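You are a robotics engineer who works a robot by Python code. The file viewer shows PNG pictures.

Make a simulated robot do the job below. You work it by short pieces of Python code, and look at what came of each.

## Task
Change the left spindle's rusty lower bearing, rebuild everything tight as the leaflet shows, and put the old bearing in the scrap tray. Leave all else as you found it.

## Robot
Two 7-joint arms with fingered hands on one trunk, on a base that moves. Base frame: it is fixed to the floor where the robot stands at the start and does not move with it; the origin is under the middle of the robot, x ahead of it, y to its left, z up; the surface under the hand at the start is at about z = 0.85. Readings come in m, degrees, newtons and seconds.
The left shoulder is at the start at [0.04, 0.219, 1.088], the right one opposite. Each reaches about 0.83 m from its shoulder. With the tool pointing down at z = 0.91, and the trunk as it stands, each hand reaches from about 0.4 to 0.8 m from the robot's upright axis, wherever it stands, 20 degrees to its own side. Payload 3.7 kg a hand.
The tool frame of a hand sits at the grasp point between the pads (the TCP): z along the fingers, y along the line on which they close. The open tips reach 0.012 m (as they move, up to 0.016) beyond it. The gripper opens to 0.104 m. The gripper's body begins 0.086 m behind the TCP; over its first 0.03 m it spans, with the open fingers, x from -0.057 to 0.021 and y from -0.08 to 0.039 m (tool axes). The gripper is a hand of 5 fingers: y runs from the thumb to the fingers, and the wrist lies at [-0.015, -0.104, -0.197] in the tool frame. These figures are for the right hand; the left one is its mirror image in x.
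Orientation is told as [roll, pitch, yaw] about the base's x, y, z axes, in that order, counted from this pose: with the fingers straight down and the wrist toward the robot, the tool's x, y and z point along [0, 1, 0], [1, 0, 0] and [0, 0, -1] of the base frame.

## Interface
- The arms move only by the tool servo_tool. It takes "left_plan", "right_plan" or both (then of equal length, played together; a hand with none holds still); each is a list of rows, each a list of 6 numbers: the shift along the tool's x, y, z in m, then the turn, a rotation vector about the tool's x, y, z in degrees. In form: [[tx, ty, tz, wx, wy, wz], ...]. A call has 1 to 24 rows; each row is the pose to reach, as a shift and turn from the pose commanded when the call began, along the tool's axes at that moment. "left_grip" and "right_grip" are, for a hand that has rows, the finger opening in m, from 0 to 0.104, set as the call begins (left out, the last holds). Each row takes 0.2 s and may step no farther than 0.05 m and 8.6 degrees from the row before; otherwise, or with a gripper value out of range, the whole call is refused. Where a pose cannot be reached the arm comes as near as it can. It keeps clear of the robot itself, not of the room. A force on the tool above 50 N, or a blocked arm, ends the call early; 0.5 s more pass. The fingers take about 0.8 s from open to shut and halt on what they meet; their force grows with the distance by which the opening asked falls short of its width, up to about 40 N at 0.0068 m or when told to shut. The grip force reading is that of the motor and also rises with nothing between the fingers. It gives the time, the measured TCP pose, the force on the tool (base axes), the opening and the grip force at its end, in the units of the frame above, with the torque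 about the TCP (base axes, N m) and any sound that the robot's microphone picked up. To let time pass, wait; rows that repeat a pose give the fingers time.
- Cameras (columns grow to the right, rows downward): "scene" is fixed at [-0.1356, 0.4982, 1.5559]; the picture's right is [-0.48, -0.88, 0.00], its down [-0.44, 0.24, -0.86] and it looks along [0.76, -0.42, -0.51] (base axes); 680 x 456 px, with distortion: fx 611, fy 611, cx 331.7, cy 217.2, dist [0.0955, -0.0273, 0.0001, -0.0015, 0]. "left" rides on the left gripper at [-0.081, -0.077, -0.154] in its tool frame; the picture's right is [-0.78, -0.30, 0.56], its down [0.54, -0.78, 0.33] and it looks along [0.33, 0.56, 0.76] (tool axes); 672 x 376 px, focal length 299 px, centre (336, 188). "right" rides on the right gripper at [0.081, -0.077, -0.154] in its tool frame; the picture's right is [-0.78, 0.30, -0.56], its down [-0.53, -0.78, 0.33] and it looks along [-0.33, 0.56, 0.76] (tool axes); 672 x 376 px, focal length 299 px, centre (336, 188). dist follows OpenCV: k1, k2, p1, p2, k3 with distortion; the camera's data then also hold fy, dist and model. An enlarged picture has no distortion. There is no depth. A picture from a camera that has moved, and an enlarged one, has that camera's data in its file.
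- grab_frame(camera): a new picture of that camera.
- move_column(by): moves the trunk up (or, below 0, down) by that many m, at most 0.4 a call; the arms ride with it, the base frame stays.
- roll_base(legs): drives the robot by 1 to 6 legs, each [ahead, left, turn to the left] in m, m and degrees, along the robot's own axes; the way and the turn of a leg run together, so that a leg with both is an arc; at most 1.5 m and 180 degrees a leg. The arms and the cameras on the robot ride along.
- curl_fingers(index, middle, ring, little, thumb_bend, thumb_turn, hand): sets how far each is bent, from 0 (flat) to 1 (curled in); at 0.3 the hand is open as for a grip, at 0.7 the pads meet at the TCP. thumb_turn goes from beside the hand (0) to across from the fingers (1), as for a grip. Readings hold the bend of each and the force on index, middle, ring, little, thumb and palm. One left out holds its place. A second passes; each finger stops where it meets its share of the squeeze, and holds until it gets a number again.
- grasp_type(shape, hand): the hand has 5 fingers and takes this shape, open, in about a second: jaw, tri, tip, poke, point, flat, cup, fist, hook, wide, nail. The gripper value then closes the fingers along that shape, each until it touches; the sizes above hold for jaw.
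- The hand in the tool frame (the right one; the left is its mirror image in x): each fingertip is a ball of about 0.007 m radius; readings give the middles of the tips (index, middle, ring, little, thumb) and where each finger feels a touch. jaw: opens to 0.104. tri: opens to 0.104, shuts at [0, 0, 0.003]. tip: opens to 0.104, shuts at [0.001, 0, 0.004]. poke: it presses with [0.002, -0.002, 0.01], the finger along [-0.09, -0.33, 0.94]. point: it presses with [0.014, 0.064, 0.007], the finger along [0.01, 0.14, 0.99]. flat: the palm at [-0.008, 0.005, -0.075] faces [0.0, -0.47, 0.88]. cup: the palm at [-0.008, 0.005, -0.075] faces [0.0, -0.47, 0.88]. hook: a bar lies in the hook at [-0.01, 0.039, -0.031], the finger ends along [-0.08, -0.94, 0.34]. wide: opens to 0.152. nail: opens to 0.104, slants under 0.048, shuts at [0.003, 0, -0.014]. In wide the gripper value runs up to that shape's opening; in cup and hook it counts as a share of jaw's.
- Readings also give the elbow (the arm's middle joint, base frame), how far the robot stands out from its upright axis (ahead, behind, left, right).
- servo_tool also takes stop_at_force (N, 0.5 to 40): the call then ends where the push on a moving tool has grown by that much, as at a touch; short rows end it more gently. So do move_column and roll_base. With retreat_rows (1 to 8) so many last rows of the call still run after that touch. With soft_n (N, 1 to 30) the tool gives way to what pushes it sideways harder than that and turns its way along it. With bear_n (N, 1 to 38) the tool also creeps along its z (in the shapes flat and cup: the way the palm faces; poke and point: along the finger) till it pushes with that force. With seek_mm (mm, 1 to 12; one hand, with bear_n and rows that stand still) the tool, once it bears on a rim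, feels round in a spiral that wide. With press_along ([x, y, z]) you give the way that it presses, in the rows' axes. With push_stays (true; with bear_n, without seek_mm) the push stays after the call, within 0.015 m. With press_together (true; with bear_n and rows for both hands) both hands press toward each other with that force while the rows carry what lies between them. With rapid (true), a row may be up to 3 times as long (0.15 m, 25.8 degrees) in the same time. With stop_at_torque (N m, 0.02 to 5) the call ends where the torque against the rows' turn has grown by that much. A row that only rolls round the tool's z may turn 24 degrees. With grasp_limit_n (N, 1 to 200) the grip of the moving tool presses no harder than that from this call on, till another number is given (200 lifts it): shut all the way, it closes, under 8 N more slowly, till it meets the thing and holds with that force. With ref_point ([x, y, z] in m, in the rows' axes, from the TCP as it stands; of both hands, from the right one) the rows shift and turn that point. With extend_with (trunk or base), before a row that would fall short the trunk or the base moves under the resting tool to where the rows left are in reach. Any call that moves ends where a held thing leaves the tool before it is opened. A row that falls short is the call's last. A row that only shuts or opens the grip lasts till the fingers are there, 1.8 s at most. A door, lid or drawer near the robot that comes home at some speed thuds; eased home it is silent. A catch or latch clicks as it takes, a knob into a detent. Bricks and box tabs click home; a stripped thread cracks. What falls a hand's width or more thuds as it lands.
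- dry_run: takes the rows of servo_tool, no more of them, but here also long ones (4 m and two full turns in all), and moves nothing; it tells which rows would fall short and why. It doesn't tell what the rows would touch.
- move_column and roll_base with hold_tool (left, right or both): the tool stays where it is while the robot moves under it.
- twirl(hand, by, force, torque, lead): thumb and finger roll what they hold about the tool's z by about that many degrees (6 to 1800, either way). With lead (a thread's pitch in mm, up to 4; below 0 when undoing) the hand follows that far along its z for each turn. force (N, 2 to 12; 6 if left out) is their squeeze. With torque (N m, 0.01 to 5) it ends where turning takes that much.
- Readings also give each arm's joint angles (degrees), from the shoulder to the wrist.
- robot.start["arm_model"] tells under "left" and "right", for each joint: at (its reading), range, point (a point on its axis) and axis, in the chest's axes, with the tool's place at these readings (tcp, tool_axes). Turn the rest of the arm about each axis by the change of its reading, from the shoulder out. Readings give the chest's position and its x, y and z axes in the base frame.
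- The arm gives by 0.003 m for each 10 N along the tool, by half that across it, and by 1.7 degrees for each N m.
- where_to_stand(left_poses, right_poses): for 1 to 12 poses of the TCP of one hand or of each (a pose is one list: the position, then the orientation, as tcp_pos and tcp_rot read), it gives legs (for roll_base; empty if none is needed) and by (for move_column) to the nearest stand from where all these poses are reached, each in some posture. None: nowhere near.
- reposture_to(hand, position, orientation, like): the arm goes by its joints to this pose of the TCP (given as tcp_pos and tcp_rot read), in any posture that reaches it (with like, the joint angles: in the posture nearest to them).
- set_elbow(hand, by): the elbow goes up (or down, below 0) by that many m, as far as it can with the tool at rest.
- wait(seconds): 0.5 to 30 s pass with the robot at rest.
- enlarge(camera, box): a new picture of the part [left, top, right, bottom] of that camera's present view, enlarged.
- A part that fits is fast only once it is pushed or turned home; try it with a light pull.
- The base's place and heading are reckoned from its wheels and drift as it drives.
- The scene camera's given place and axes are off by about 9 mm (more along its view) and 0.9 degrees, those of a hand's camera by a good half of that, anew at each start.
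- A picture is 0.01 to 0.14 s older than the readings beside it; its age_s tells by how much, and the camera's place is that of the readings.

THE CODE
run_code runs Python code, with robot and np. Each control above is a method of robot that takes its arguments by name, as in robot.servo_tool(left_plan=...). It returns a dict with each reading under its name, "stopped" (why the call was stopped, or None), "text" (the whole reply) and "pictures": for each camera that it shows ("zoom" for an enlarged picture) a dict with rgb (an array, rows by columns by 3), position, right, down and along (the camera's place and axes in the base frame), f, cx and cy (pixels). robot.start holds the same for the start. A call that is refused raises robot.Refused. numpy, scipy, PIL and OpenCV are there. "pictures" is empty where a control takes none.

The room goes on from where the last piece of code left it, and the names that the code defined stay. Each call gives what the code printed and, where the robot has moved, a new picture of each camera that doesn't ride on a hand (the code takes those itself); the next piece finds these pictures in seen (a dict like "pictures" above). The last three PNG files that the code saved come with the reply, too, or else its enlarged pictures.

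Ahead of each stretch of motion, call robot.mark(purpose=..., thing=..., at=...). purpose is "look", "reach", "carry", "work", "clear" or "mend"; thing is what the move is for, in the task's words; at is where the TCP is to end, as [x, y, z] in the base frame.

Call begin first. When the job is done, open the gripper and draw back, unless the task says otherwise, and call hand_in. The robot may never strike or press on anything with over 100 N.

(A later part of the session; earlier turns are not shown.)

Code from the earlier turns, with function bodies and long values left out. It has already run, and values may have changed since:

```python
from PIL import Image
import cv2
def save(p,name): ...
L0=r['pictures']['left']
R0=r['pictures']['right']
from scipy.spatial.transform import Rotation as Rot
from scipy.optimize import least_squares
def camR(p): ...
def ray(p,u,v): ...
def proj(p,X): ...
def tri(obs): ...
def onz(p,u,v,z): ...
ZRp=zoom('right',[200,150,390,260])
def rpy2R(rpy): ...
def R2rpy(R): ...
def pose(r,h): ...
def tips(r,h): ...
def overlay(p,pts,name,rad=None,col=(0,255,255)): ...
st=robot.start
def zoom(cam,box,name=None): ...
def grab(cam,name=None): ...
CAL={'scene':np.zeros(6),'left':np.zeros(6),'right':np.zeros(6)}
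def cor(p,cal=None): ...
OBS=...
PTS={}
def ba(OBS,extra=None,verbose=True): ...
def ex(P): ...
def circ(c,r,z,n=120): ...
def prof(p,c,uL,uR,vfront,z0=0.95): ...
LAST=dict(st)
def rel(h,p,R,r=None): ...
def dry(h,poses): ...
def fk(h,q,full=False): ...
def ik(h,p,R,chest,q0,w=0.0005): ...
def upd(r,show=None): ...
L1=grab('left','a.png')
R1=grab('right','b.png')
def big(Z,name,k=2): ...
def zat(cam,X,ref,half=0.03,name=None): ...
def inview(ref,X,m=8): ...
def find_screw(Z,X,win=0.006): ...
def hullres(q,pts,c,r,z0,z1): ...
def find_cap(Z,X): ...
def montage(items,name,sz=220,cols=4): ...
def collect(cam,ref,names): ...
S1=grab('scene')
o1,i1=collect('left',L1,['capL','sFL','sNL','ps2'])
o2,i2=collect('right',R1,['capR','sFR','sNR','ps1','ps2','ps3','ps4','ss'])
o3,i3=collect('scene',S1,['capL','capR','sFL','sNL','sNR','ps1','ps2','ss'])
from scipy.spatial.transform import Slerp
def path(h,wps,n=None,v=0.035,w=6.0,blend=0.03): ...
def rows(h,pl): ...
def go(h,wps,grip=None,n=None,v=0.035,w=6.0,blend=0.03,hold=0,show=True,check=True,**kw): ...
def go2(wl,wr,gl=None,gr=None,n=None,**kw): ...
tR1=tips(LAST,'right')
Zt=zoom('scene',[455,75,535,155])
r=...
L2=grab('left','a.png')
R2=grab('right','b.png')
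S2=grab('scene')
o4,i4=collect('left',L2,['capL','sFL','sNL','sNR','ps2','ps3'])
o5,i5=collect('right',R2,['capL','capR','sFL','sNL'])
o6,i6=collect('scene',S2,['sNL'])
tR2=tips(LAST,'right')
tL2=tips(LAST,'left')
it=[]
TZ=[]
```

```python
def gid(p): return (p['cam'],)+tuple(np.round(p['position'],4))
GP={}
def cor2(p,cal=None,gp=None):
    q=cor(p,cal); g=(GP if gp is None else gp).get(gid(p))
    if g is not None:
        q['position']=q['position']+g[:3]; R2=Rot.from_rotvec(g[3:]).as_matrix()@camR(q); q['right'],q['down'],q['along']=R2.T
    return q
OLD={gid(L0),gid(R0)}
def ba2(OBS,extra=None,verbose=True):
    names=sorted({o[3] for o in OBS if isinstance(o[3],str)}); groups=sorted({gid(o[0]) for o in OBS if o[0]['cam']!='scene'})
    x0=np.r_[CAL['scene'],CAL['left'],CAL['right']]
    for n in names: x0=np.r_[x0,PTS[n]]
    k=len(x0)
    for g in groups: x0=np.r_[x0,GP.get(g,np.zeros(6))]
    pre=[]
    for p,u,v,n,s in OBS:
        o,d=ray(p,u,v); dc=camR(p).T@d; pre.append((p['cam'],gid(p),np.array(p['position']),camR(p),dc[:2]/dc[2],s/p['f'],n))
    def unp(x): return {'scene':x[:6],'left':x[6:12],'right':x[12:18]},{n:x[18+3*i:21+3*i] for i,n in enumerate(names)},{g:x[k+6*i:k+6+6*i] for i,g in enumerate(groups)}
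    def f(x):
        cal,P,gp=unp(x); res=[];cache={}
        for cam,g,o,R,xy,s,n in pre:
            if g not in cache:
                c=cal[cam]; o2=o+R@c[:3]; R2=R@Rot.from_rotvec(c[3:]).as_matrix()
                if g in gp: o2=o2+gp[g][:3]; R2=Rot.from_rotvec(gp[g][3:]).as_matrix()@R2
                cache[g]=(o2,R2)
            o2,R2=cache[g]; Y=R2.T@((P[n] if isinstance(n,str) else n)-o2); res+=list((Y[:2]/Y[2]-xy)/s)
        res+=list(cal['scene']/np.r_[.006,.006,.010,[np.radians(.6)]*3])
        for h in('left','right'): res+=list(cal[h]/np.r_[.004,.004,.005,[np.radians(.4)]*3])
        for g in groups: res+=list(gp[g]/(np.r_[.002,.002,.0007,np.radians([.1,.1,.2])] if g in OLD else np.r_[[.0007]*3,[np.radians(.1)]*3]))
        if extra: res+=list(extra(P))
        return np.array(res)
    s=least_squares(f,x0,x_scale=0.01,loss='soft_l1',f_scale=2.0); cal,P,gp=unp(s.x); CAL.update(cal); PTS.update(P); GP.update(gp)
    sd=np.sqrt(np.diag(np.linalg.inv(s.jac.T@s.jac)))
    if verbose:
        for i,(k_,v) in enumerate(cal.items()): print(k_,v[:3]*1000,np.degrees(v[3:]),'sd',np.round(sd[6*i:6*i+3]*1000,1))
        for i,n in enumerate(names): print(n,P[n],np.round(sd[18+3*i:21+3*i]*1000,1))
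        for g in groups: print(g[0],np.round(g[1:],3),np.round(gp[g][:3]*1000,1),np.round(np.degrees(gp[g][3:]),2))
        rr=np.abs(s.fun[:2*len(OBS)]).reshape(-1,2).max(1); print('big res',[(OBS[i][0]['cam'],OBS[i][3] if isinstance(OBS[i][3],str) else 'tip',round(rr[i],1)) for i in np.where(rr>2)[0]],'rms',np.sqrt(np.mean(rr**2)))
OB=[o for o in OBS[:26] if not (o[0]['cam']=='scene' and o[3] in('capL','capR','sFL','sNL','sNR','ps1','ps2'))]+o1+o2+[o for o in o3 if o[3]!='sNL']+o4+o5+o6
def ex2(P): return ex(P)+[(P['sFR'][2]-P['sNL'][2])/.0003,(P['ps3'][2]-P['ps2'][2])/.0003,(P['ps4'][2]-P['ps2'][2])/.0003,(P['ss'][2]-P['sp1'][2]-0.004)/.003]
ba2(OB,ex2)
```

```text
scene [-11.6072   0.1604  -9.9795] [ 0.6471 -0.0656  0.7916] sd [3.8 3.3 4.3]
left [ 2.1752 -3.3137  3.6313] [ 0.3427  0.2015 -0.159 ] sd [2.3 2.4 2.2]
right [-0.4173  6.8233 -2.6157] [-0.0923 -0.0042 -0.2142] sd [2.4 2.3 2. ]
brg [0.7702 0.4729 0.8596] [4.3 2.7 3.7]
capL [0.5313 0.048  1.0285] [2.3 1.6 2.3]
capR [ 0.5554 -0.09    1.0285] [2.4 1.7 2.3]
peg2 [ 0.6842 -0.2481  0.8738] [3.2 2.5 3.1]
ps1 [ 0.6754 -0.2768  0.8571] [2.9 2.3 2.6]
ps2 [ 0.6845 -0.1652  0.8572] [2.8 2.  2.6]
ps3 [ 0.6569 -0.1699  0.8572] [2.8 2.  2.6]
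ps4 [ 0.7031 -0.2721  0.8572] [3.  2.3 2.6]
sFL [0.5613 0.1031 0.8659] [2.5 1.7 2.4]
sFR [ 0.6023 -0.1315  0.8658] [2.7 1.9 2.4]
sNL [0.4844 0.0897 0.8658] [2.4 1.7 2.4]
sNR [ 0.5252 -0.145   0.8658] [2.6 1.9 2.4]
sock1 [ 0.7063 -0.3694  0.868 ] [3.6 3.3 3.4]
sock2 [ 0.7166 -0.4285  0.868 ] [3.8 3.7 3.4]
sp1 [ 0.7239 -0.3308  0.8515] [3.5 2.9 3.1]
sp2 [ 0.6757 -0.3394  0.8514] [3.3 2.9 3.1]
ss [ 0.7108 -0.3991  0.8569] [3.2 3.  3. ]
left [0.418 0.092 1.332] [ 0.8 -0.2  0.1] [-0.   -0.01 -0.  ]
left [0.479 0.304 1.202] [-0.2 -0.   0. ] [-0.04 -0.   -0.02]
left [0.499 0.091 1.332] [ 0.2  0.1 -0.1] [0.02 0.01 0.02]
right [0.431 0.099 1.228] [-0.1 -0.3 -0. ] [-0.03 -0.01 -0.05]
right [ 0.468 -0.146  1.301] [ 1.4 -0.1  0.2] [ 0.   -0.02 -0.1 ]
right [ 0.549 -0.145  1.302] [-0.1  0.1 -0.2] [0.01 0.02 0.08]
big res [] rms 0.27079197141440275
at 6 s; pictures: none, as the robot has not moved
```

```python
offs={0:(0.3,3.0,'right'),1:(-0.1,3.1,'right'),2:(1.4,1.4,'left'),3:(2.1,2.5,'left'),4:(-2.9,-1.3,'right'),5:(-3.8,-2.8,'right'),9:(0,0,'left'),10:(0.7,1.5,'left')}
for e in (0.0,0.002,0.001):
    OT=[]
    for i,(a,b,h) in offs.items():
        Z,X,u,v,half=TZ[i]; s=half/15; OT.append((Z,u+a*s,v+b*s,X+e*pose(LAST,h)[1][:,2],0.9*s))
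    ba2(OB+OT,ex2,verbose=(e==0.001))
    print(e,PTS['capL'],PTS['sp1'],[np.round((proj(cor2(o[0]),o[3])[0]-o[1:3])/o[4],1).tolist() for o in OT])
```

```text
0.0 [0.5335 0.0475 1.03  ] [ 0.727  -0.3337  0.852 ] [[0.3, -0.6], [0.8, -0.9], [-0.5, 1.2], [-0.7, -0.3], [-0.5, 0.2], [1.2, 0.4], [0.2, 2.0], [-0.7, -0.8]]
0.002 [0.5331 0.0475 1.0285] [ 0.7262 -0.3329  0.8509] [[0.0, -0.5], [0.7, -0.7], [-0.2, 1.1], [-0.5, -0.2], [-0.5, 0.1], [1.2, 0.3], [0.2, 1.7], [-0.6, -0.9]]
scene [-13.3451  -2.2225 -13.018 ] [ 0.6151 -0.0178  0.7514] sd [2.9 2.6 2.4]
left [ 0.4987 -4.9545  3.567 ] [ 0.3734  0.2639 -0.1771] sd [0.9 0.9 1.2]
right [ 1.5676  5.4262 -2.5505] [-0.1392  0.0569 -0.2356] sd [1.1 1.  1.2]
brg [0.7738 0.4741 0.8586] [3.2 1.5 2.8]
capL [0.5333 0.0475 1.0292] [0.7 0.6 0.8]
capR [ 0.5575 -0.0912  1.0292] [0.9 0.9 0.9]
peg2 [ 0.6867 -0.2502  0.8738] [2.1 2.  2.2]
ps1 [ 0.678  -0.2791  0.857 ] [1.6 1.7 1.5]
ps2 [ 0.687 -0.167  0.857] [1.4 1.4 1.4]
ps3 [ 0.6593 -0.1718  0.857 ] [1.4 1.4 1.4]
ps4 [ 0.7058 -0.2744  0.857 ] [1.7 1.7 1.4]
sFL [0.5634 0.1026 0.8657] [0.9 0.7 1.1]
sFR [ 0.6046 -0.1331  0.8657] [1.3 1.3 1.2]
sNL [0.4862 0.0892 0.8657] [0.9 0.7 1.1]
sNR [ 0.5272 -0.1466  0.8657] [1.2 1.3 1.2]
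sock1 [ 0.7088 -0.372   0.8681] [2.8 2.8 2.6]
sock2 [ 0.7192 -0.4314  0.8681] [2.9 3.2 2.6]
sp1 [ 0.7266 -0.3333  0.8514] [2.5 2.4 2.2]
sp2 [ 0.6781 -0.342   0.8514] [2.3 2.4 2.2]
ss [ 0.7135 -0.402   0.8568] [2.1 2.5 2. ]
left [0.418 0.092 1.332] [ 0.7 -0.6  0.1] [-0.01 -0.01 -0.01]
left [0.479 0.304 1.202] [-0.2  0.2 -0.1] [-0.02 -0.   -0.02]
left [0.499 0.091 1.332] [ 0.3 -0.2 -0.1] [0.   0.   0.02]
right [0.431 0.099 1.228] [-0.4 -0.2 -0.1] [-0.02  0.02 -0.04]
right [ 0.468 -0.146  1.301] [ 1.5 -0.3  0.3] [-0.   -0.02 -0.12]
right [ 0.549 -0.145  1.302] [ 0.1  0.  -0.1] [-0.01 -0.    0.08]
big res [] rms 0.4678761488452474
0.001 [0.5333 0.0475 1.0292] [ 0.7266 -0.3333  0.8514] [[0.1, -0.5], [0.7, -0.8], [-0.3, 1.2], [-0.6, -0.2], [-0.5, 0.2], [1.2, 0.4], [0.2, 1.8], [-0.7, -0.9]]
at 6 s; pictures: none, as the robot has not moved
```

```python
AX=PTS['capL'][:2].copy()
EST={h:list(pose(LAST,h))+[0.7**2] for h in('left','right')}
EST['right'][0]=np.array([0.5308,0.0482,1.0763]); EST['right'][2]=0.4**2
def rel(h,p,R,r=None):
    p0,R0_=EST[h][:2]
    return list(R0_.T@(np.array(p)-p0))+list(np.degrees(Rot.from_matrix(R0_.T@R).as_rotvec()))
def sagfree(r,h):
    p,R=pose(r,h); F=np.array(r[h+'_wrist_force']); 
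    if np.linalg.norm(F)<2.0: return p,R
    f=R.T@F; return p-R@(f*np.array([.00015,.00015,.0003])),R
def fuse(h,r,target=None):
    pm,Rm=sagfree(r,h)
    if target is None: EST[h]=[pm,Rm,0.8**2]; return
    var=EST[h][2]+0.25**2; k=var/(var+0.8**2)
    if np.linalg.norm(pm-target[0])>0.004: k=1; var=0.8**2; print('note: off target by',(pm-target[0])*1000)
    EST[h]=[target[0]+k*(pm-target[0]),Rot.from_rotvec(k*Rot.from_matrix(Rm@target[1].T).as_rotvec()).as_matrix()@target[1],max((1-k)*var,0.3**2) if k<1 else var]
def path(h,wps,n=None,v=0.035,w=6.0,blend=0.03):
    p0,R0_=EST[h][:2]
    P=[p0]+[np.array(a,float) for a,_ in wps]; Rs=[R0_]+[(rpy2R(o) if np.ndim(o)==1 else np.array(o)) for _,o in wps]
    seg=[max(np.linalg.norm(P[i+1]-P[i])/v,np.degrees(Rot.from_matrix(Rs[i].T@Rs[i+1]).magnitude())/w,1e-3) for i in range(len(wps))]
    s=np.r_[0,np.cumsum(seg)]; T=s[-1]
    if n is None: n=int(min(24,max(2,np.ceil(T*1.15+1.8))))
    tt=np.linspace(0,1,401); a=min(0.5,2.0/n); vel=np.minimum(1,np.minimum(tt,1-tt)/a+0.08); cs=np.r_[0,np.cumsum((vel[1:]+vel[:-1])/2)]; cs/=cs[-1]
    ss=np.interp(np.arange(1,n+1)/n,tt,cs)*T
    P=np.array(P); sl=Slerp(s,Rot.from_matrix(Rs)); out=[]
    for x in ss:
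        b=max(0,min(blend/v,x,T-x)); xs=np.linspace(x-b,x+b,9)
        out.append((np.array([np.interp(xs,s,P[:,k]).mean() for k in range(3)]),sl(min(x,T)).as_matrix()))
    return out
def upd(r,show=None):
    LAST.update({k:v for k,v in r.items() if k not in('pictures',)})
    if show:
        for h in ([show] if show!='both' else ['left','right']):
            print(h[0].upper(),'t',r.get('time_s'),r.get(h+'_tcp_pos'),r.get(h+'_tcp_rot'),'F',r.get(h+'_wrist_force'),'T',r.get(h+'_torque'),'open',r.get(h+'_opening'),'grip',r.get(h+'_grasp_force'),r.get(h+'_finger forces'))
    if r.get('stopped'): print('STOPPED:',r['stopped'])
    known={'stopped','text','pictures'}|set(st.keys())
    ex_={k:v for k,v in r.items() if k not in known and 'allow a turn' not in k}
    if ex_: print('  extra',ex_)
    return r
def play(h,pl,grip=None,show=True,check=True,**kw):
    a={h+'_plan':rows(h,pl)}
    if check:
        t=robot.dry_run(**a)['text']
        if not t.startswith('every row'): print('DRY:',t); raise RuntimeError('dry run')
    if grip is not None: a[h+'_grip']=grip
    r=upd(robot.servo_tool(**a,**kw),h if show else None)
    free=not r.get('stopped') and not any(k in kw for k in('bear_n','soft_n','seek_mm'))
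    fuse(h,r,pl[-1] if free else None); return r
def go(h,wps,grip=None,n=None,v=0.035,w=6.0,blend=0.03,hold=0,**kw):
    pl=path(h,wps,n,v,w,blend); pl+=[pl[-1]]*hold; return play(h,pl,grip,**kw)
def go2(wl,wr,gl=None,gr=None,n=None,blend=0.03,**kw):
    n=n or max(len(path('left',wl)),len(path('right',wr))); pl=path('left',wl,n,blend=blend); pr=path('right',wr,n,blend=blend)
    a=dict(left_plan=rows('left',pl),right_plan=rows('right',pr))
    t=robot.dry_run(**a)['text']
    if not t.startswith('every row'): print('DRY:',t); raise RuntimeError('dry run')
    if gl is not None: a['left_grip']=gl
    if gr is not None: a['right_grip']=gr
    r=upd(robot.servo_tool(**a,**kw),'both'); ok=not r.get('stopped'); fuse('left',r,pl[-1] if ok else None); fuse('right',r,pr[-1] if ok else None); return r
def grip(h,val,limit=None,n=1):
    a={h+'_plan':[[0]*6]*n,h+'_grip':val}
    if limit: a['grasp_limit_n']=limit
    r=upd(robot.servo_tool(**a),h); print('  tips',r[h+'_fingertips'][0],r[h+'_fingertips'][4]); return r
OR=[0,0,20]
def at(xy,z): return np.array([xy[0],xy[1],z])
r=go('right',[(at(AX,1.029),OR)],v=0.015)
r=grip('right',0.0,limit=15)
def look(names=('a.png','b.png','c.png'),X=None,half=0.04,cams=('scene','left','right')):
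    out={}
    for cam,nm in zip(cams,names):
        ref=grab(cam); out[cam]=zat(cam,X,ref,half,nm) if inview(ref,X,-20) else ref
        if out[cam] is ref: save(ref,nm)
    return out
V=look(X=at(AX,1.02))
```

```text
R t 7.6 [0.5337, 0.0477, 1.027] [0.2, -0.1, 20.2] F [-0.3, -0.4, -0.1] T [-0.03, 0.01, 0.0] open 0.0551 grip 0.0 [0.0, 0.0, 0.0, 0.1, 0.0, 0.1]
R t 9.5 [0.5329, 0.0476, 1.0299] [0.2, -0.2, 20.1] F [0.9, -1.9, 1.8] T [0.02, -0.07, -0.02] open 0.0268 grip 15.1 [15.0, 0.0, 0.0, 0.0, 12.9, 0.0]
  extra {'left_mean force': [0.04, 0.08, 0.1], 'right_mean force': [0.38, -0.03, 0.74], 'right_touch': [[0.0004, 0.0156, 0.0054], None, None, None, [0.0001, -0.0167, 0.0025]]}
  tips [0.0011, 0.02, 0.0035] [0.0007, -0.0208, 0.0034]
at 10 s; pictures: scene, a.png, b.png, c.png
```

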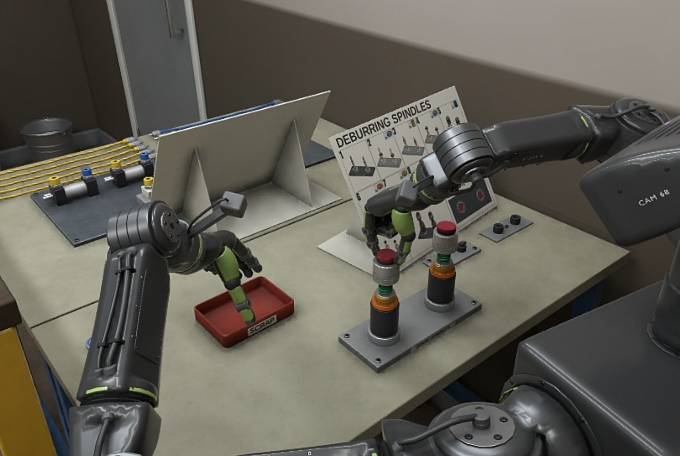

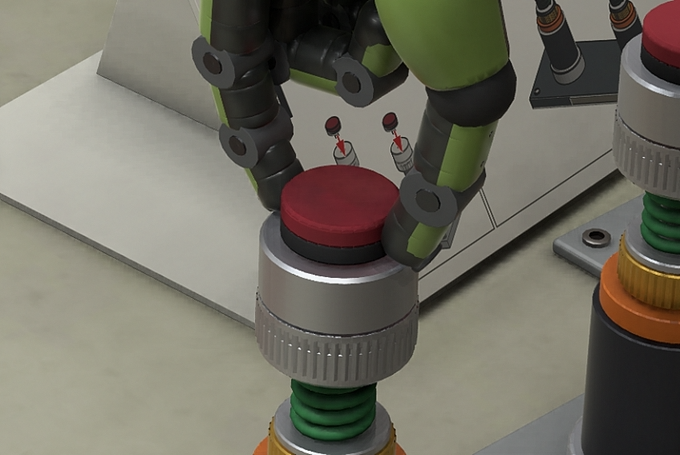

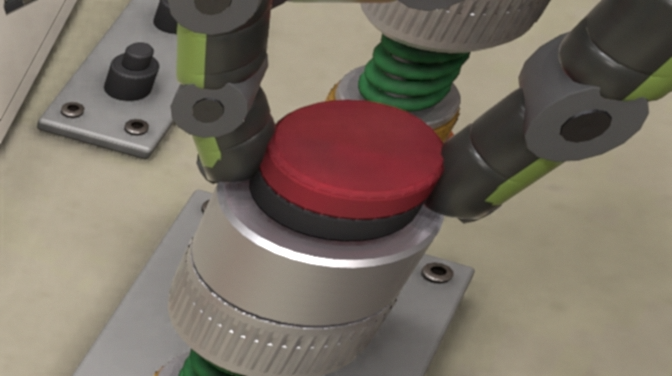

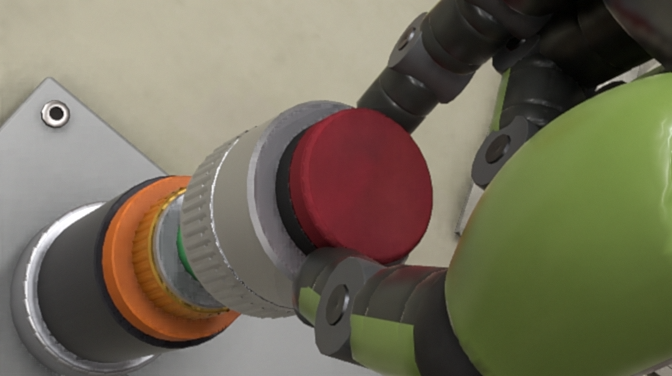

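```python
robot.mark(purpose='work',thing='red cap: take it off the left spindle',at=[AX[0],AX[1],1.04])
p0=EST['right'][0].copy(); Rc=EST['right'][1].copy()
r=play('right',[(p0+[0,0,0.002*i],Rc) for i in range(1,6)],stop_at_force=8)
print(r['text'][:300])
V=look(X=at(AX,1.02),cams=('scene','left'))
```

```text
R t 10.8 [0.5343, 0.0486, 1.0381] [0.2, -0.1, 20.1] F [0.1, -0.8, 0.7] T [0.0, 0.04, 0.04] open 0.0258 grip 14.8 [13.6, 0.0, 0.0, 0.0, 14.0, 0.0]
  extra {'right_touch': [[-0.0005, 0.0148, 0.0041], None, None, None, [0.0008, -0.0165, 0.0028]]}
time_s: 10.8
left_tcp_pos: [0.5494, 0.2727, 1.0294]
left_tcp_rot: [-27.0, -0.1, -25.2]
left_wrist_force: [0.7, 0.5, -0.6]
left_torque: [0.0, 0.01, 0.01]
left_opening: 0.1036
left_grasp_force: 0.0
left_shape: jaw
left_bend: [0.3, 0.3, 0.3, 0.3, 0.3, 0.97]
left_finger forces: [0.0, 0.0, 0.0, 0.1, 0.0,
at 11 s; pictures: scene, a.png, b.png
```

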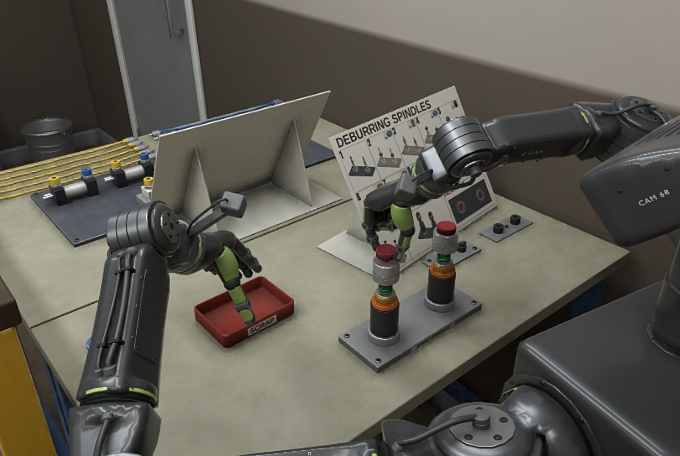

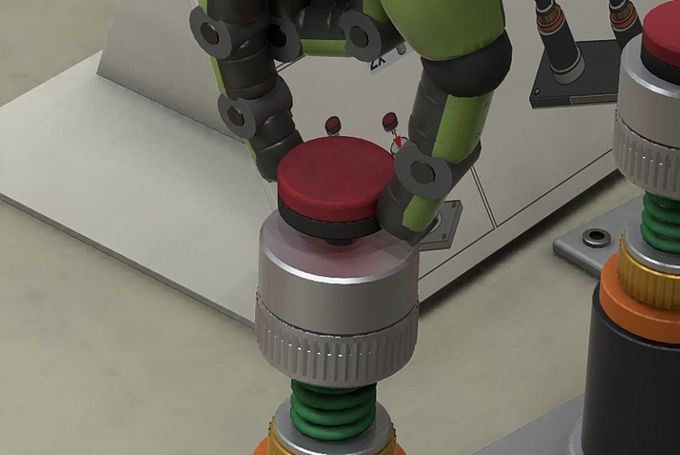

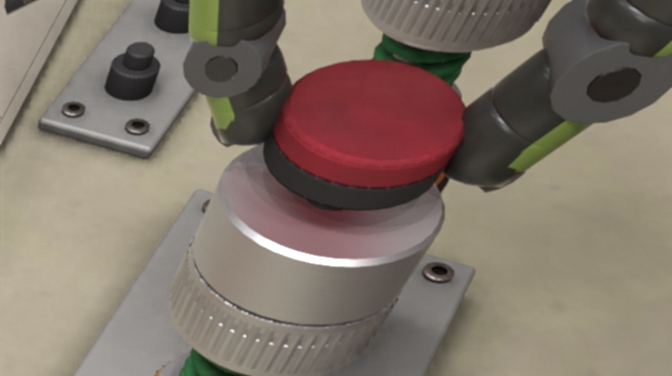

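```python
SOCK=PTS['sock1'].copy()
robot.mark(purpose='carry',thing='red cap to the socket stand',at=[SOCK[0],SOCK[1],0.88])
OS=[0,0,-10]
p0=EST['right'][0].copy()
r=go('right',[(at(p0,1.09),OR),([0.60,-0.17,1.09],[0,0,5]),(at(SOCK,0.96),OS),(at(SOCK,0.912),OS)],blend=0.02)
V=look(X=at(SOCK,0.885),cams=('scene','right'),half=0.035)
S3=grab('scene'); Zs=zat('scene',at(AX,1.0),S3,0.04,'c.png')
```

```text
R t 16.4 [0.7078, -0.3723, 0.9116] [-0.3, -0.3, -10.2] F [0.7, -0.4, 0.1] T [0.03, -0.02, 0.02] open 0.0266 grip 15.3 [14.4, 0.1, 0.0, 0.0, 14.5, 0.0]
  extra {'right_touch': [[-0.0004, 0.015, 0.0041], None, None, None, [-0.0001, -0.0161, 0.003]]}
at 16 s; pictures: scene, a.png, b.png, c.png
```

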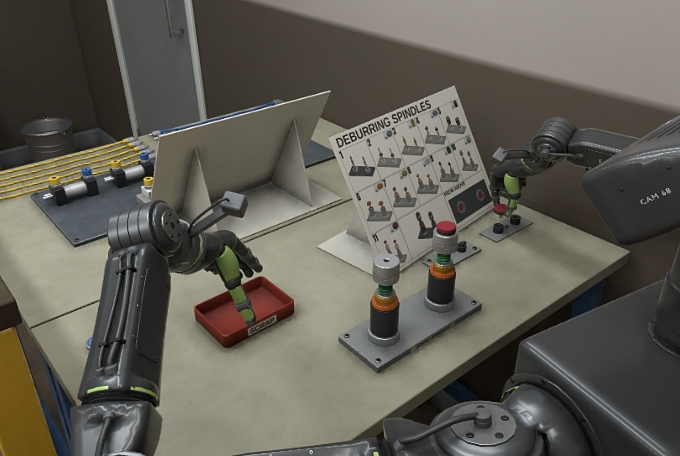

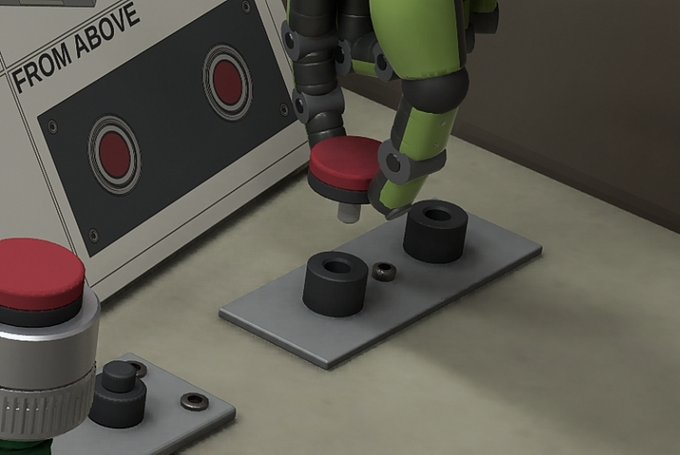

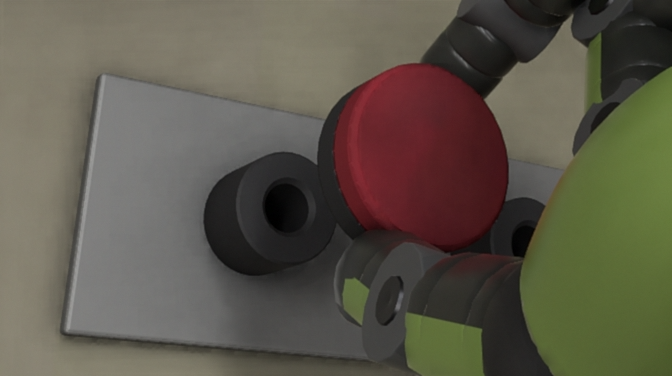

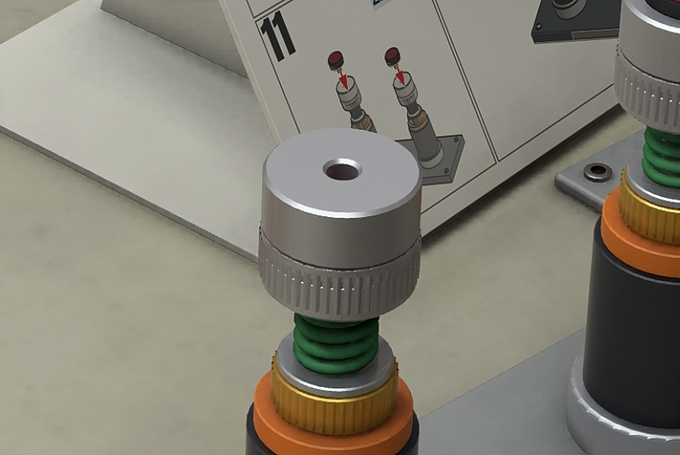

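```python
qs,qr=cor2(V['scene']),cor2(V['right'])
sk,e=tri([(qs,338,265),(qr,288,205)]); print('socket',sk,e)
cp,e=tri([(qs,346,152.5),(qr,433,157)]); print('cap top',cp,e)
print('stem bottom',onz(qs,348.5,218,cp[2]-0.023), 'proj of axis',proj(qs,[cp-[0,0,d] for d in (0.011,0.02,0.023,0.026)]), 'sock',proj(qs,sk))
print('EST',EST['right'][0])
def ov(Z,circles,name,gamma=0.7):
    q=cor2(Z); im=(255*(np.asarray(Z['rgb'])/255.)**gamma).astype(np.uint8).copy()
    for c,r_,z in circles: cv2.polylines(im,[np.round(proj(q,circ(c,r_,z))*16).astype(np.int32)],True,(0,255,255),1,cv2.LINE_AA,4)
    Image.fromarray(im).save(name)
C=[(sk,0.011,sk[2]),(sk,0.005,sk[2]),(cp,0.016,cp[2]-0.001),(cp,0.016,cp[2]-0.011),(cp,0.004,cp[2]-0.023)]
ov(V['scene'],C,'a.png'); ov(V['right'],C,'b.png')
```

```text
socket [ 0.7076 -0.3703  0.8698] [0.0005, 0.0005]
cap top [ 0.709  -0.3709  0.9165] [0.0017, 0.0017]
stem bottom [ 0.702  -0.3671  0.8935] proj of axis [[347.1237 178.6288]
 [344.0584 200.0541]
 [343.0411 207.1643]
 [342.0261 214.2588]] sock [[336.5644 264.96  ]]
EST [ 0.7086 -0.3721  0.9119]
at 16 s; pictures: a.png, b.png
```

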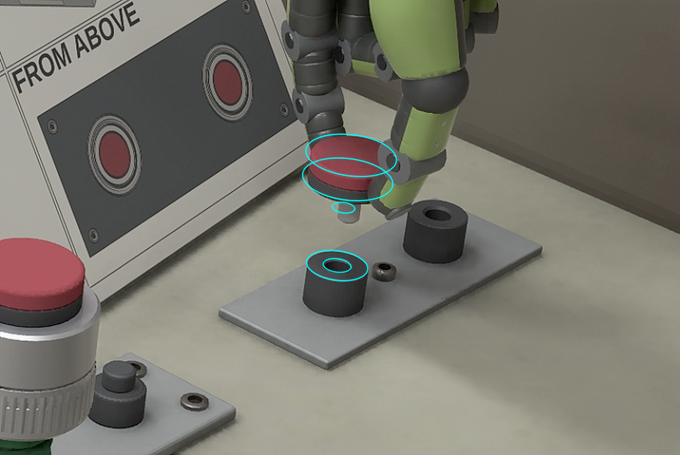

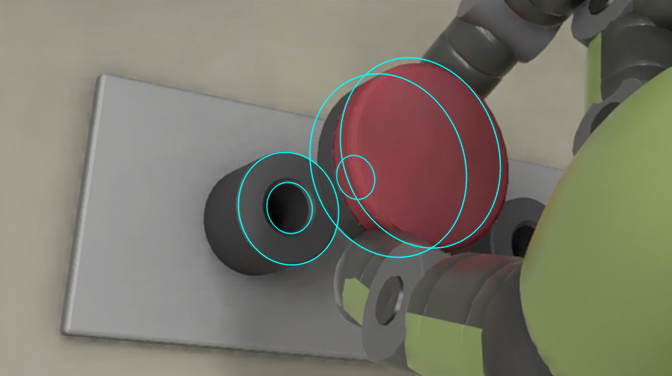

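```python
cp,e=tri([(qs,353.5,154),(qr,430,156)]); print('cap top',cp,e)
sk,e=tri([(qs,337.5,265),(qr,287,206)]); print('socket',sk,e)
print('proj of axis',proj(qs,[cp-[0,0,d] for d in (0.011,0.02,0.023,0.026,0.028)]))
C=[(sk,0.011,sk[2]),(sk,0.005,sk[2]),(cp,0.016,cp[2]-0.001),(cp,0.016,cp[2]-0.011),(cp,0.004,cp[2]-0.026)]
Zs=zat('scene',at(sk,0.89),grab('scene'),0.03); ov(Zs,C,'a.png'); ov(V['right'],C,'b.png'); save(Zs,'c.png')
```

```text
cap top [ 0.7084 -0.372   0.9158] [0.0002, 0.0002]
socket [ 0.7073 -0.37    0.87  ] [0.0004, 0.0004]
proj of axis [[350.3002 180.3409]
 [347.2254 201.7537]
 [346.2049 208.8598]
 [345.1867 215.9501]
 [344.5092 220.6683]]
at 16 s; pictures: a.png, b.png, c.png
```

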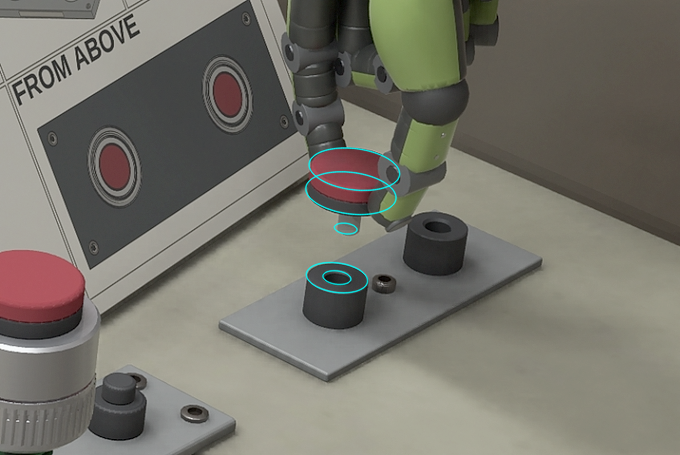

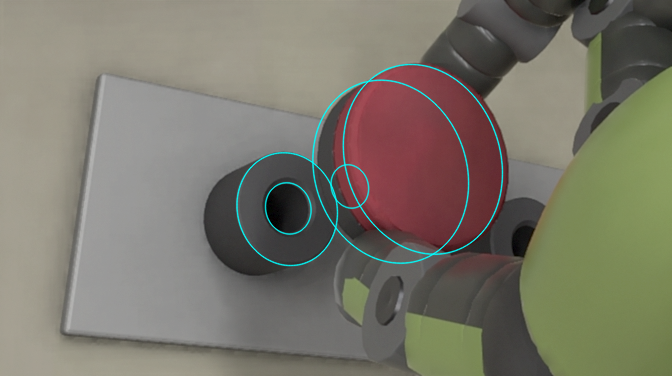

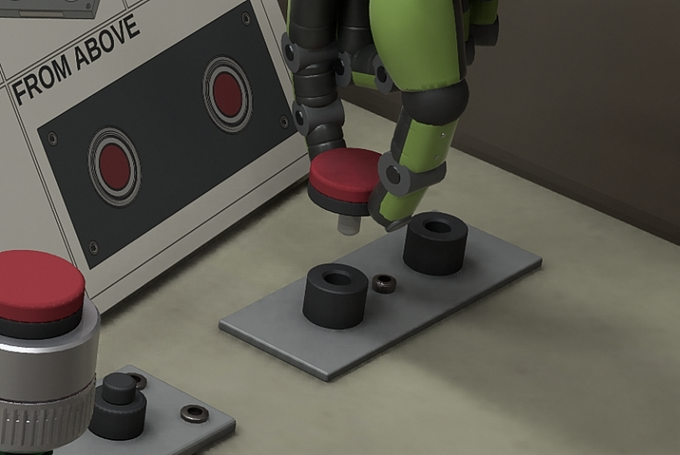

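```python
p0,Rc=EST['right'][:2]; t=p0+[-0.0006,0.0028,0]
pl=[(p0+(t-p0)*min(1,(i+1)/2)-[0,0,0.0046*(i+1)],Rc) for i in range(8)]
r=play('right',pl,stop_at_force=4)
V=look(X=at(sk,0.88),cams=('scene','right'),half=0.03)
```

```text
R t 18.8 [0.709, -0.3689, 0.8799] [-0.2, -0.3, -10.1] F [-1.6, -0.6, 1.0] T [-0.02, -0.01, 0.0] open 0.0265 grip 14.9 [13.4, 0.0, 0.0, 0.0, 15.3, 0.0]
STOPPED: stopped in row 8 (right hand): the force on the tool changed by as much as was asked; the commanded pose now lies on the row's line, as far along as the tool got
  extra {'right_touch': [[-0.0001, 0.0152, 0.0045], None, None, None, [-0.0001, -0.0173, 0.0029]], 'stopped in row 8 (right hand)': "the force on the tool changed by as much as was asked; the commanded pose now lies on the row's line, as far along as the tool got"}
at 19 s; pictures: scene, a.png, b.png
```

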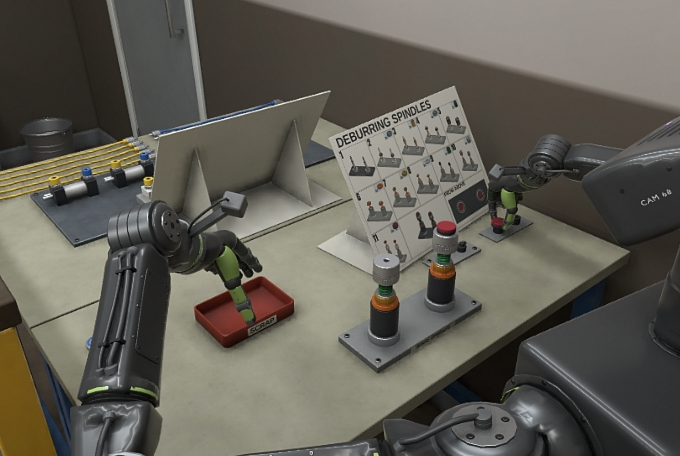

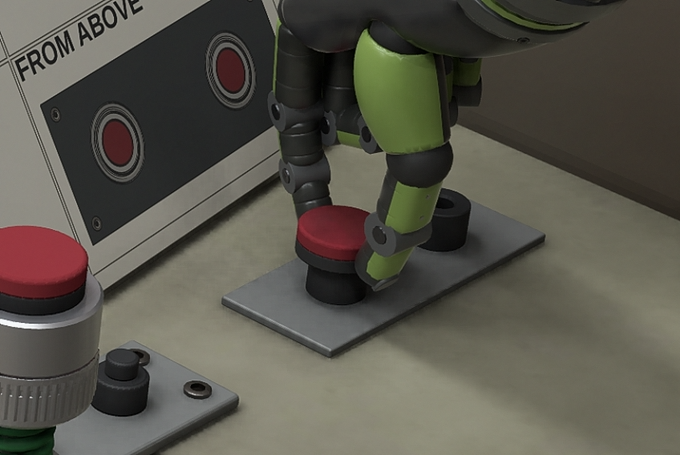

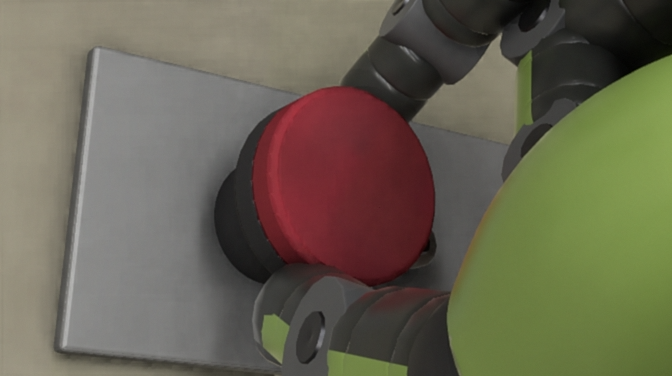

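```python
PARK={}
PARK['cap']=(np.array([t[0],t[1],0.879]),Rc.copy())
EST['right'][0][:2]=0.5*(EST['right'][0][:2]+t[:2]); EST['right'][1]=Rc.copy()
robot.mark(purpose='clear',thing='red cap',at=[t[0],t[1],0.92])
r=grip('right',0.05)
robot.mark(purpose='reach',thing='silver chuck of the left spindle',at=[AX[0],AX[1],1.005])
p0=EST['right'][0].copy()
r=go('right',[(at(p0,0.95),OS),([0.61,-0.19,1.075],[0,0,5]),(at(AX,1.075),OR),(at(AX,1.04),OR)],grip=0.068,blend=0.02)
def locate(h,names,show=True):
    ref=grab(h); 
    obs,_=collect(h,ref,[n for n in names if inview(ref,PTS[n])]); return ref,obs,_
R4,o7,i7=locate('right',['capR','sFL','sNL'])
montage(i7,'c.png')
V=look(X=at(AX,1.02),cams=('right','left'))
```

```text
R t 20.2 [0.7072, -0.3685, 0.8777] [-0.2, -0.3, -10.2] F [-0.4, 0.2, 0.2] T [0.0, -0.04, 0.0] open 0.0501 grip 0.1 [0.0, 0.1, 0.0, 0.0, 0.0, 0.0]
  extra {'left_mean force': [-0.14, 0.06, -0.03], 'right_mean force': [-0.44, 0.04, 0.43]}
  tips [-0.0008, 0.032, 0.0033] [0.0003, -0.0325, 0.0027]
R t 25.5 [0.5338, 0.0474, 1.0408] [0.1, -0.1, 20.0] F [0.1, 0.3, 0.8] T [-0.02, 0.0, 0.01] open 0.0662 grip 0.1 [0.0, 0.0, 0.1, 0.1, 0.1, 0.1]
right capR r 15.97 rms 1.54
at 26 s; pictures: scene, c.png, a.png, b.png
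```

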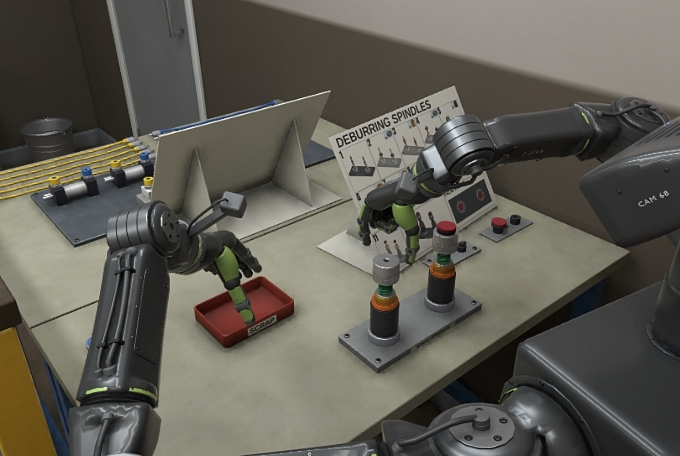

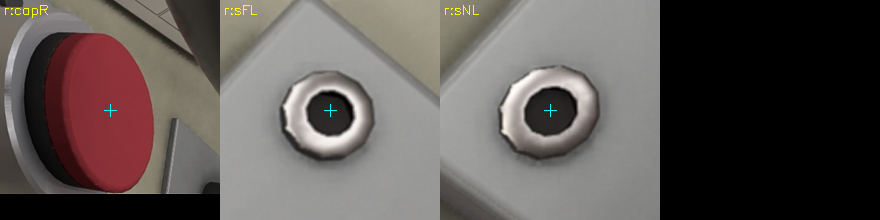

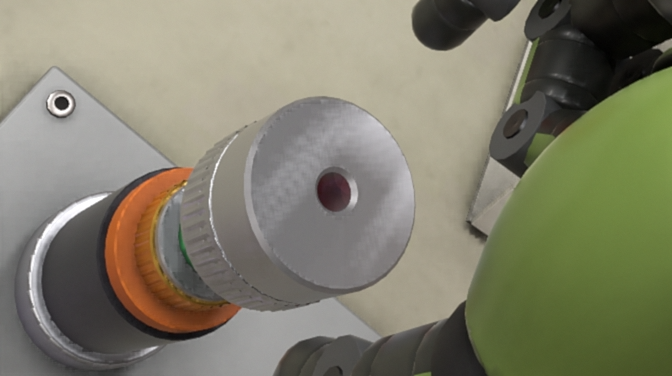

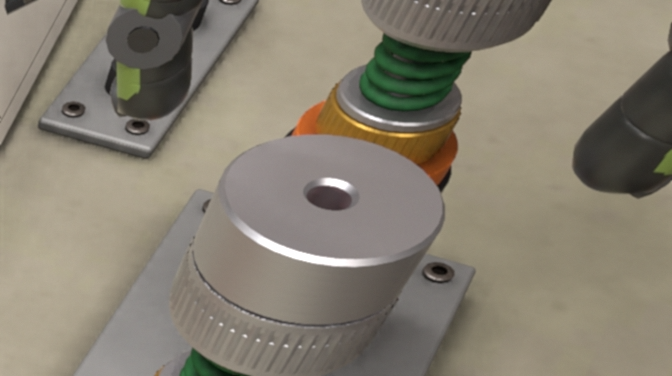

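```python
Zs=zat('scene',at(AX,1.0),grab('scene'),0.04)
print('hole',tri([(cor2(V['right']),338,189),(cor2(V['left']),331.5,193),(cor2(Zs),343,169)]))
VL0=zat('left',at(AX,1.0),grab('left'),0.04); VS0=Zs
r=go('right',[(at(AX,1.004),OR)],v=0.015,grip=0.056)
robot.mark(purpose='work',thing='silver chuck: unscrew it',at=[AX[0],AX[1],1.015])
r=upd(robot.twirl(hand='right',by=-360,force=8,lead=-1.5),'right'); print(r['text'][:400])
fuse('right',r)
V=look(X=at(AX,1.0),cams=('scene','left'))
```

```text
hole (array([0.534 , 0.0466, 1.018 ]), [0.0005, 0.0003, 0.0003])
R t 26.9 [0.5329, 0.048, 1.003] [0.1, -0.1, 20.0] F [1.0, 0.3, 0.0] T [-0.03, -0.03, -0.01] open 0.0552 grip 0.0 [0.0, 0.0, 0.0, 0.0, 0.1, 0.1]
R t 89.1 [0.5323, 0.0507, 1.0037] [0.3, -0.3, 19.6] F [-0.4, 0.9, 0.1] T [0.01, 0.04, 0.05] open 0.0511 grip 0.0 [0.0, 0.1, 0.0, 0.0, 0.0, 0.0]
  extra {'left_mean force': [0.04, 0.18, -0.01], 'right_mean force': [0.14, -0.11, 0.14], 'fingers rolled': -360.0, 'strokes': 6}
time_s: 89.1
left_tcp_pos: [0.5508, 0.2725, 1.0282]
left_tcp_rot: [-27.0, -0.1, -25.2]
left_wrist_force: [0.0, -0.2, 0.1]
left_mean force: [0.04, 0.18, -0.01]
left_torque: [0.02, -0.02, -0.02]
left_opening: 0.1036
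left_grasp_force: 0.0
left_shape: jaw
left_bend: [0.3, 0.3, 0.3, 0.3, 0.3, 0.97]
left_finger forces: [0.0, 0.1, 0.1, 0.0, 0.0, 0.0]
left_fingertips: [[-0.0061, 0.0582, 0.0026], [0.0118,
at 89 s; pictures: scene, a.png, b.png
```

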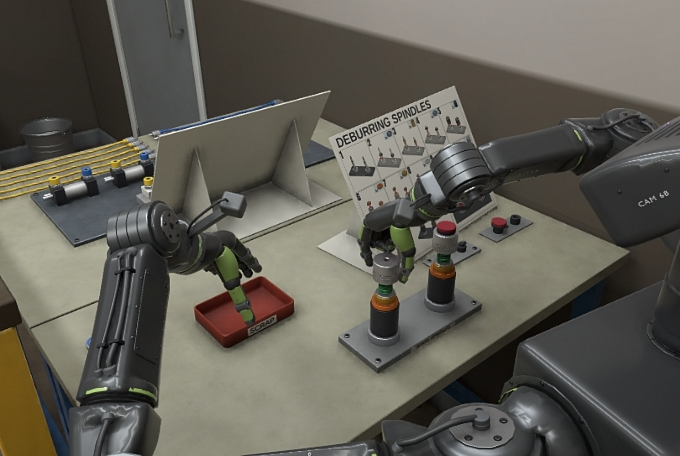

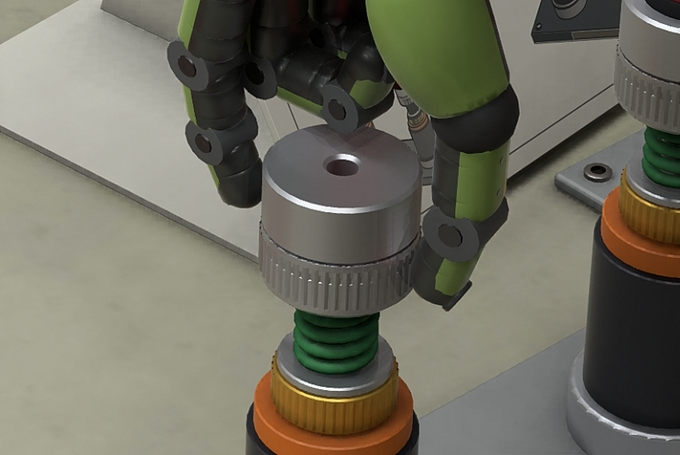

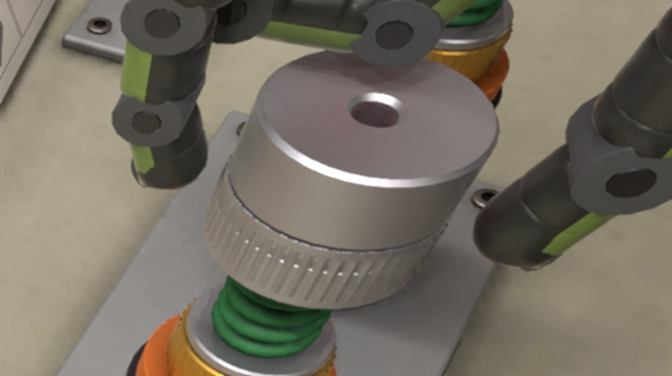

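```python
print(r['text'][r['text'].find('right_tcp_pos'):])
print('hole',tri([(cor2(V['left']),377,109),(cor2(V['scene']),343.5,164.5)]), tri([(cor2(VL0),375,123),(cor2(VS0),343,169)]))
save(VL0,'a.png'); Z=zat('right',at(AX,1.0),grab('right'),0.04,'b.png')
```

```text
right_tcp_pos: [0.5323, 0.0507, 1.0037]
right_tcp_rot: [0.3, -0.3, 19.6]
right_wrist_force: [-0.4, 0.9, 0.1]
right_mean force: [0.14, -0.11, 0.14]
right_torque: [0.01, 0.04, 0.05]
right_opening: 0.0511
right_grasp_force: 0.0
right_shape: tip
right_bend: [0.51, 0.93, 0.95, 0.96, 0.51, 1.0]
right_finger forces: [0.0, 0.1, 0.0, 0.0, 0.0, 0.0]
right_fingertips: [[0.0003, 0.0315, 0.004], [-0.0081, -0.0044, -0.0485], [-0.0253, -0.0081, -0.0547], [-0.0368, -0.0077, -0.0622], [-0.0005, -0.0338, 0.0033]]
right_joint angles: [107.9, 17.2, -87.7, 105.9, -106.8, 79.7, -107.7]
right_elbow: [0.4142, -0.2945, 1.1812]
trunk travel left (down, up): [-0.324, 0.148]
robot x, y, heading: [0.0822, 0.0025, 0.1]
stands out: [0.553, 0.387, 0.58, 0.346]
chest position: [0.0821, 0.0021, 1.0869]
chest axes: [[1.0, -0.0005, -0.0018], [0.0005, 1.0, -0.0017], [0.0018, 0.0017, 1.0]]
fingers rolled: -360.0
strokes: 6
hole (array([0.5338, 0.0466, 1.0193]), [0.0001, 0.0001]) (array([0.5329, 0.0476, 1.0179]), [0.0006, 0.0006])
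at 89 s; pictures: a.png, b.png
```

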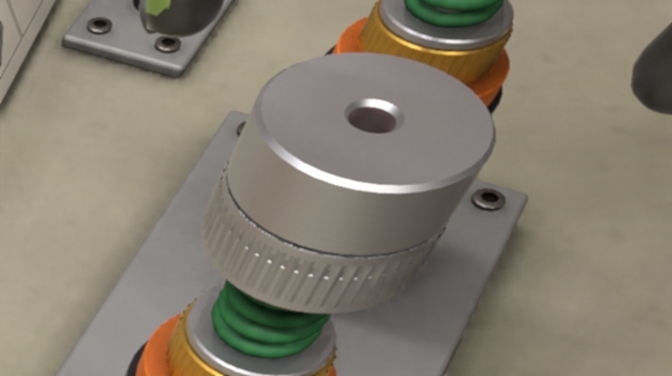

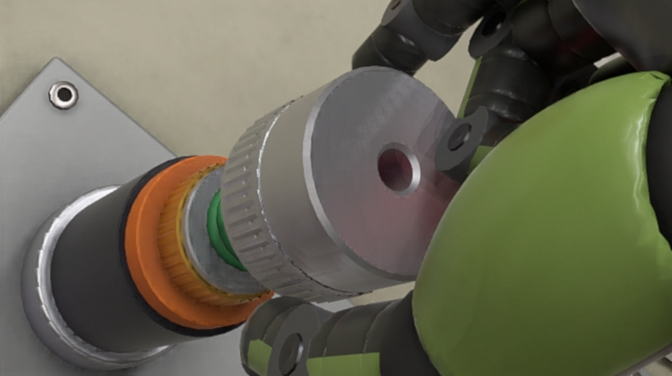

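```python
def vloc(h,obs,sig=0.0008,rs=0.1,verbose=True):
    """obs: [(Z,u,v,X or name,s)] from one rest; returns the true TCP pose"""
    pm,Rm=pose(LAST,h)
    Z0=obs[0][0]; c0=cor(Z0)['position']
    def f(x):
        res=[]; dR=Rot.from_rotvec(x[3:]).as_matrix()
        for Z,u,v,n,s in obs:
            q=cor(Z); q['position']=pm+x[:3]+dR@(q['position']-pm); R2=dR@camR(q); q['right'],q['down'],q['along']=R2.T
            res+=list((proj(q,PTS[n] if isinstance(n,str) else n)[0]-[u,v])/s)
        return np.r_[res,x[:3]/sig,x[3:]/np.radians(rs)]
    s=least_squares(f,np.zeros(6),x_scale=.001)
    if verbose: print('vloc',h,'pos',pm+s.x[:3],'d',np.round(s.x[:3]*1000,1),np.round(np.degrees(s.x[3:]),2),'res',np.round(s.fun[:-6],1))
    dR=Rot.from_rotvec(s.x[3:]).as_matrix(); GP[gid(Z0)]=np.r_[pm+s.x[:3]+dR@(c0-pm)-c0,s.x[3:]]
    return pm+s.x[:3],dR@Rm
ref,ob,it=locate('right',['sFL','sNL'])
p_,R_=vloc('right',ob+[(Z,400,169.5,at(AX,1.0194),2.0)],sig=0.0015)
```

```text
vloc right pos [0.5325 0.0515 1.0017] d [ 0.2  0.8 -2. ] [-0.06 -0.    0.01] res [ 0.1  0.2  0.3  0.3 -0.8 -0.6]
at 89 s; pictures: 172_zoom.png, 173_zoom.png
```

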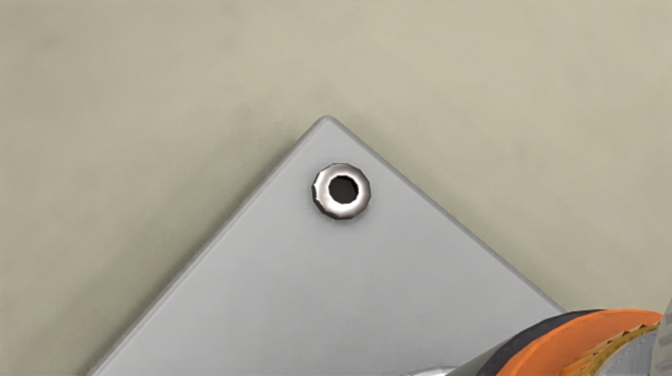

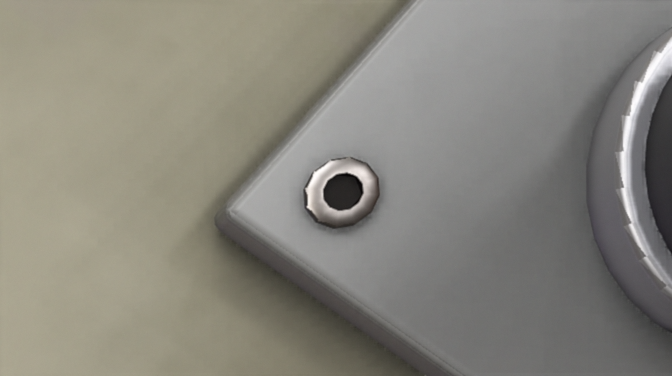

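```python
import time
EST['right']=[np.array([0.5324,0.0512,1.0025]),R_,0.5**2]
r=go('right',[(at(AX,1.0065),OR)],n=2)
t0=time.time()
r=upd(robot.twirl(hand='right',by=-720,force=8,lead=-1.5),'right'); print(time.time()-t0); print(r['text'][r['text'].find('chest axes'):])
fuse('right',r)
V=look(X=at(AX,1.0),cams=('scene','left','right'))
```

```text
R t 90.0 [0.532, 0.0464, 1.0079] [0.1, -0.3, 20.1] F [-0.1, 0.6, -0.3] T [0.01, 0.0, 0.0] open 0.0511 grip 0.1 [0.0, 0.1, 0.0, 0.0, 0.1, 0.0]
R t 153.2 [0.5326, 0.0496, 1.0091] [-1.2, 0.4, 39.5] F [-1.0, -0.1, 0.7] T [-0.02, -0.01, 0.02] open 0.0498 grip 0.2 [0.0, 0.0, 0.1, 0.0, 0.0, 0.0]
  extra {'left_mean force': [0.2, -0.23, 0.09], 'right_mean force': [0.21, 0.23, -0.01], 'fingers rolled': -380.0, 'strokes': 6}
54.671534299850464
chest axes: [[1.0, -0.0005, -0.0018], [0.0005, 1.0, -0.0016], [0.0018, 0.0016, 1.0]]
fingers rolled: -380.0
strokes: 6
at 153 s; pictures: scene, a.png, b.png, c.png
```

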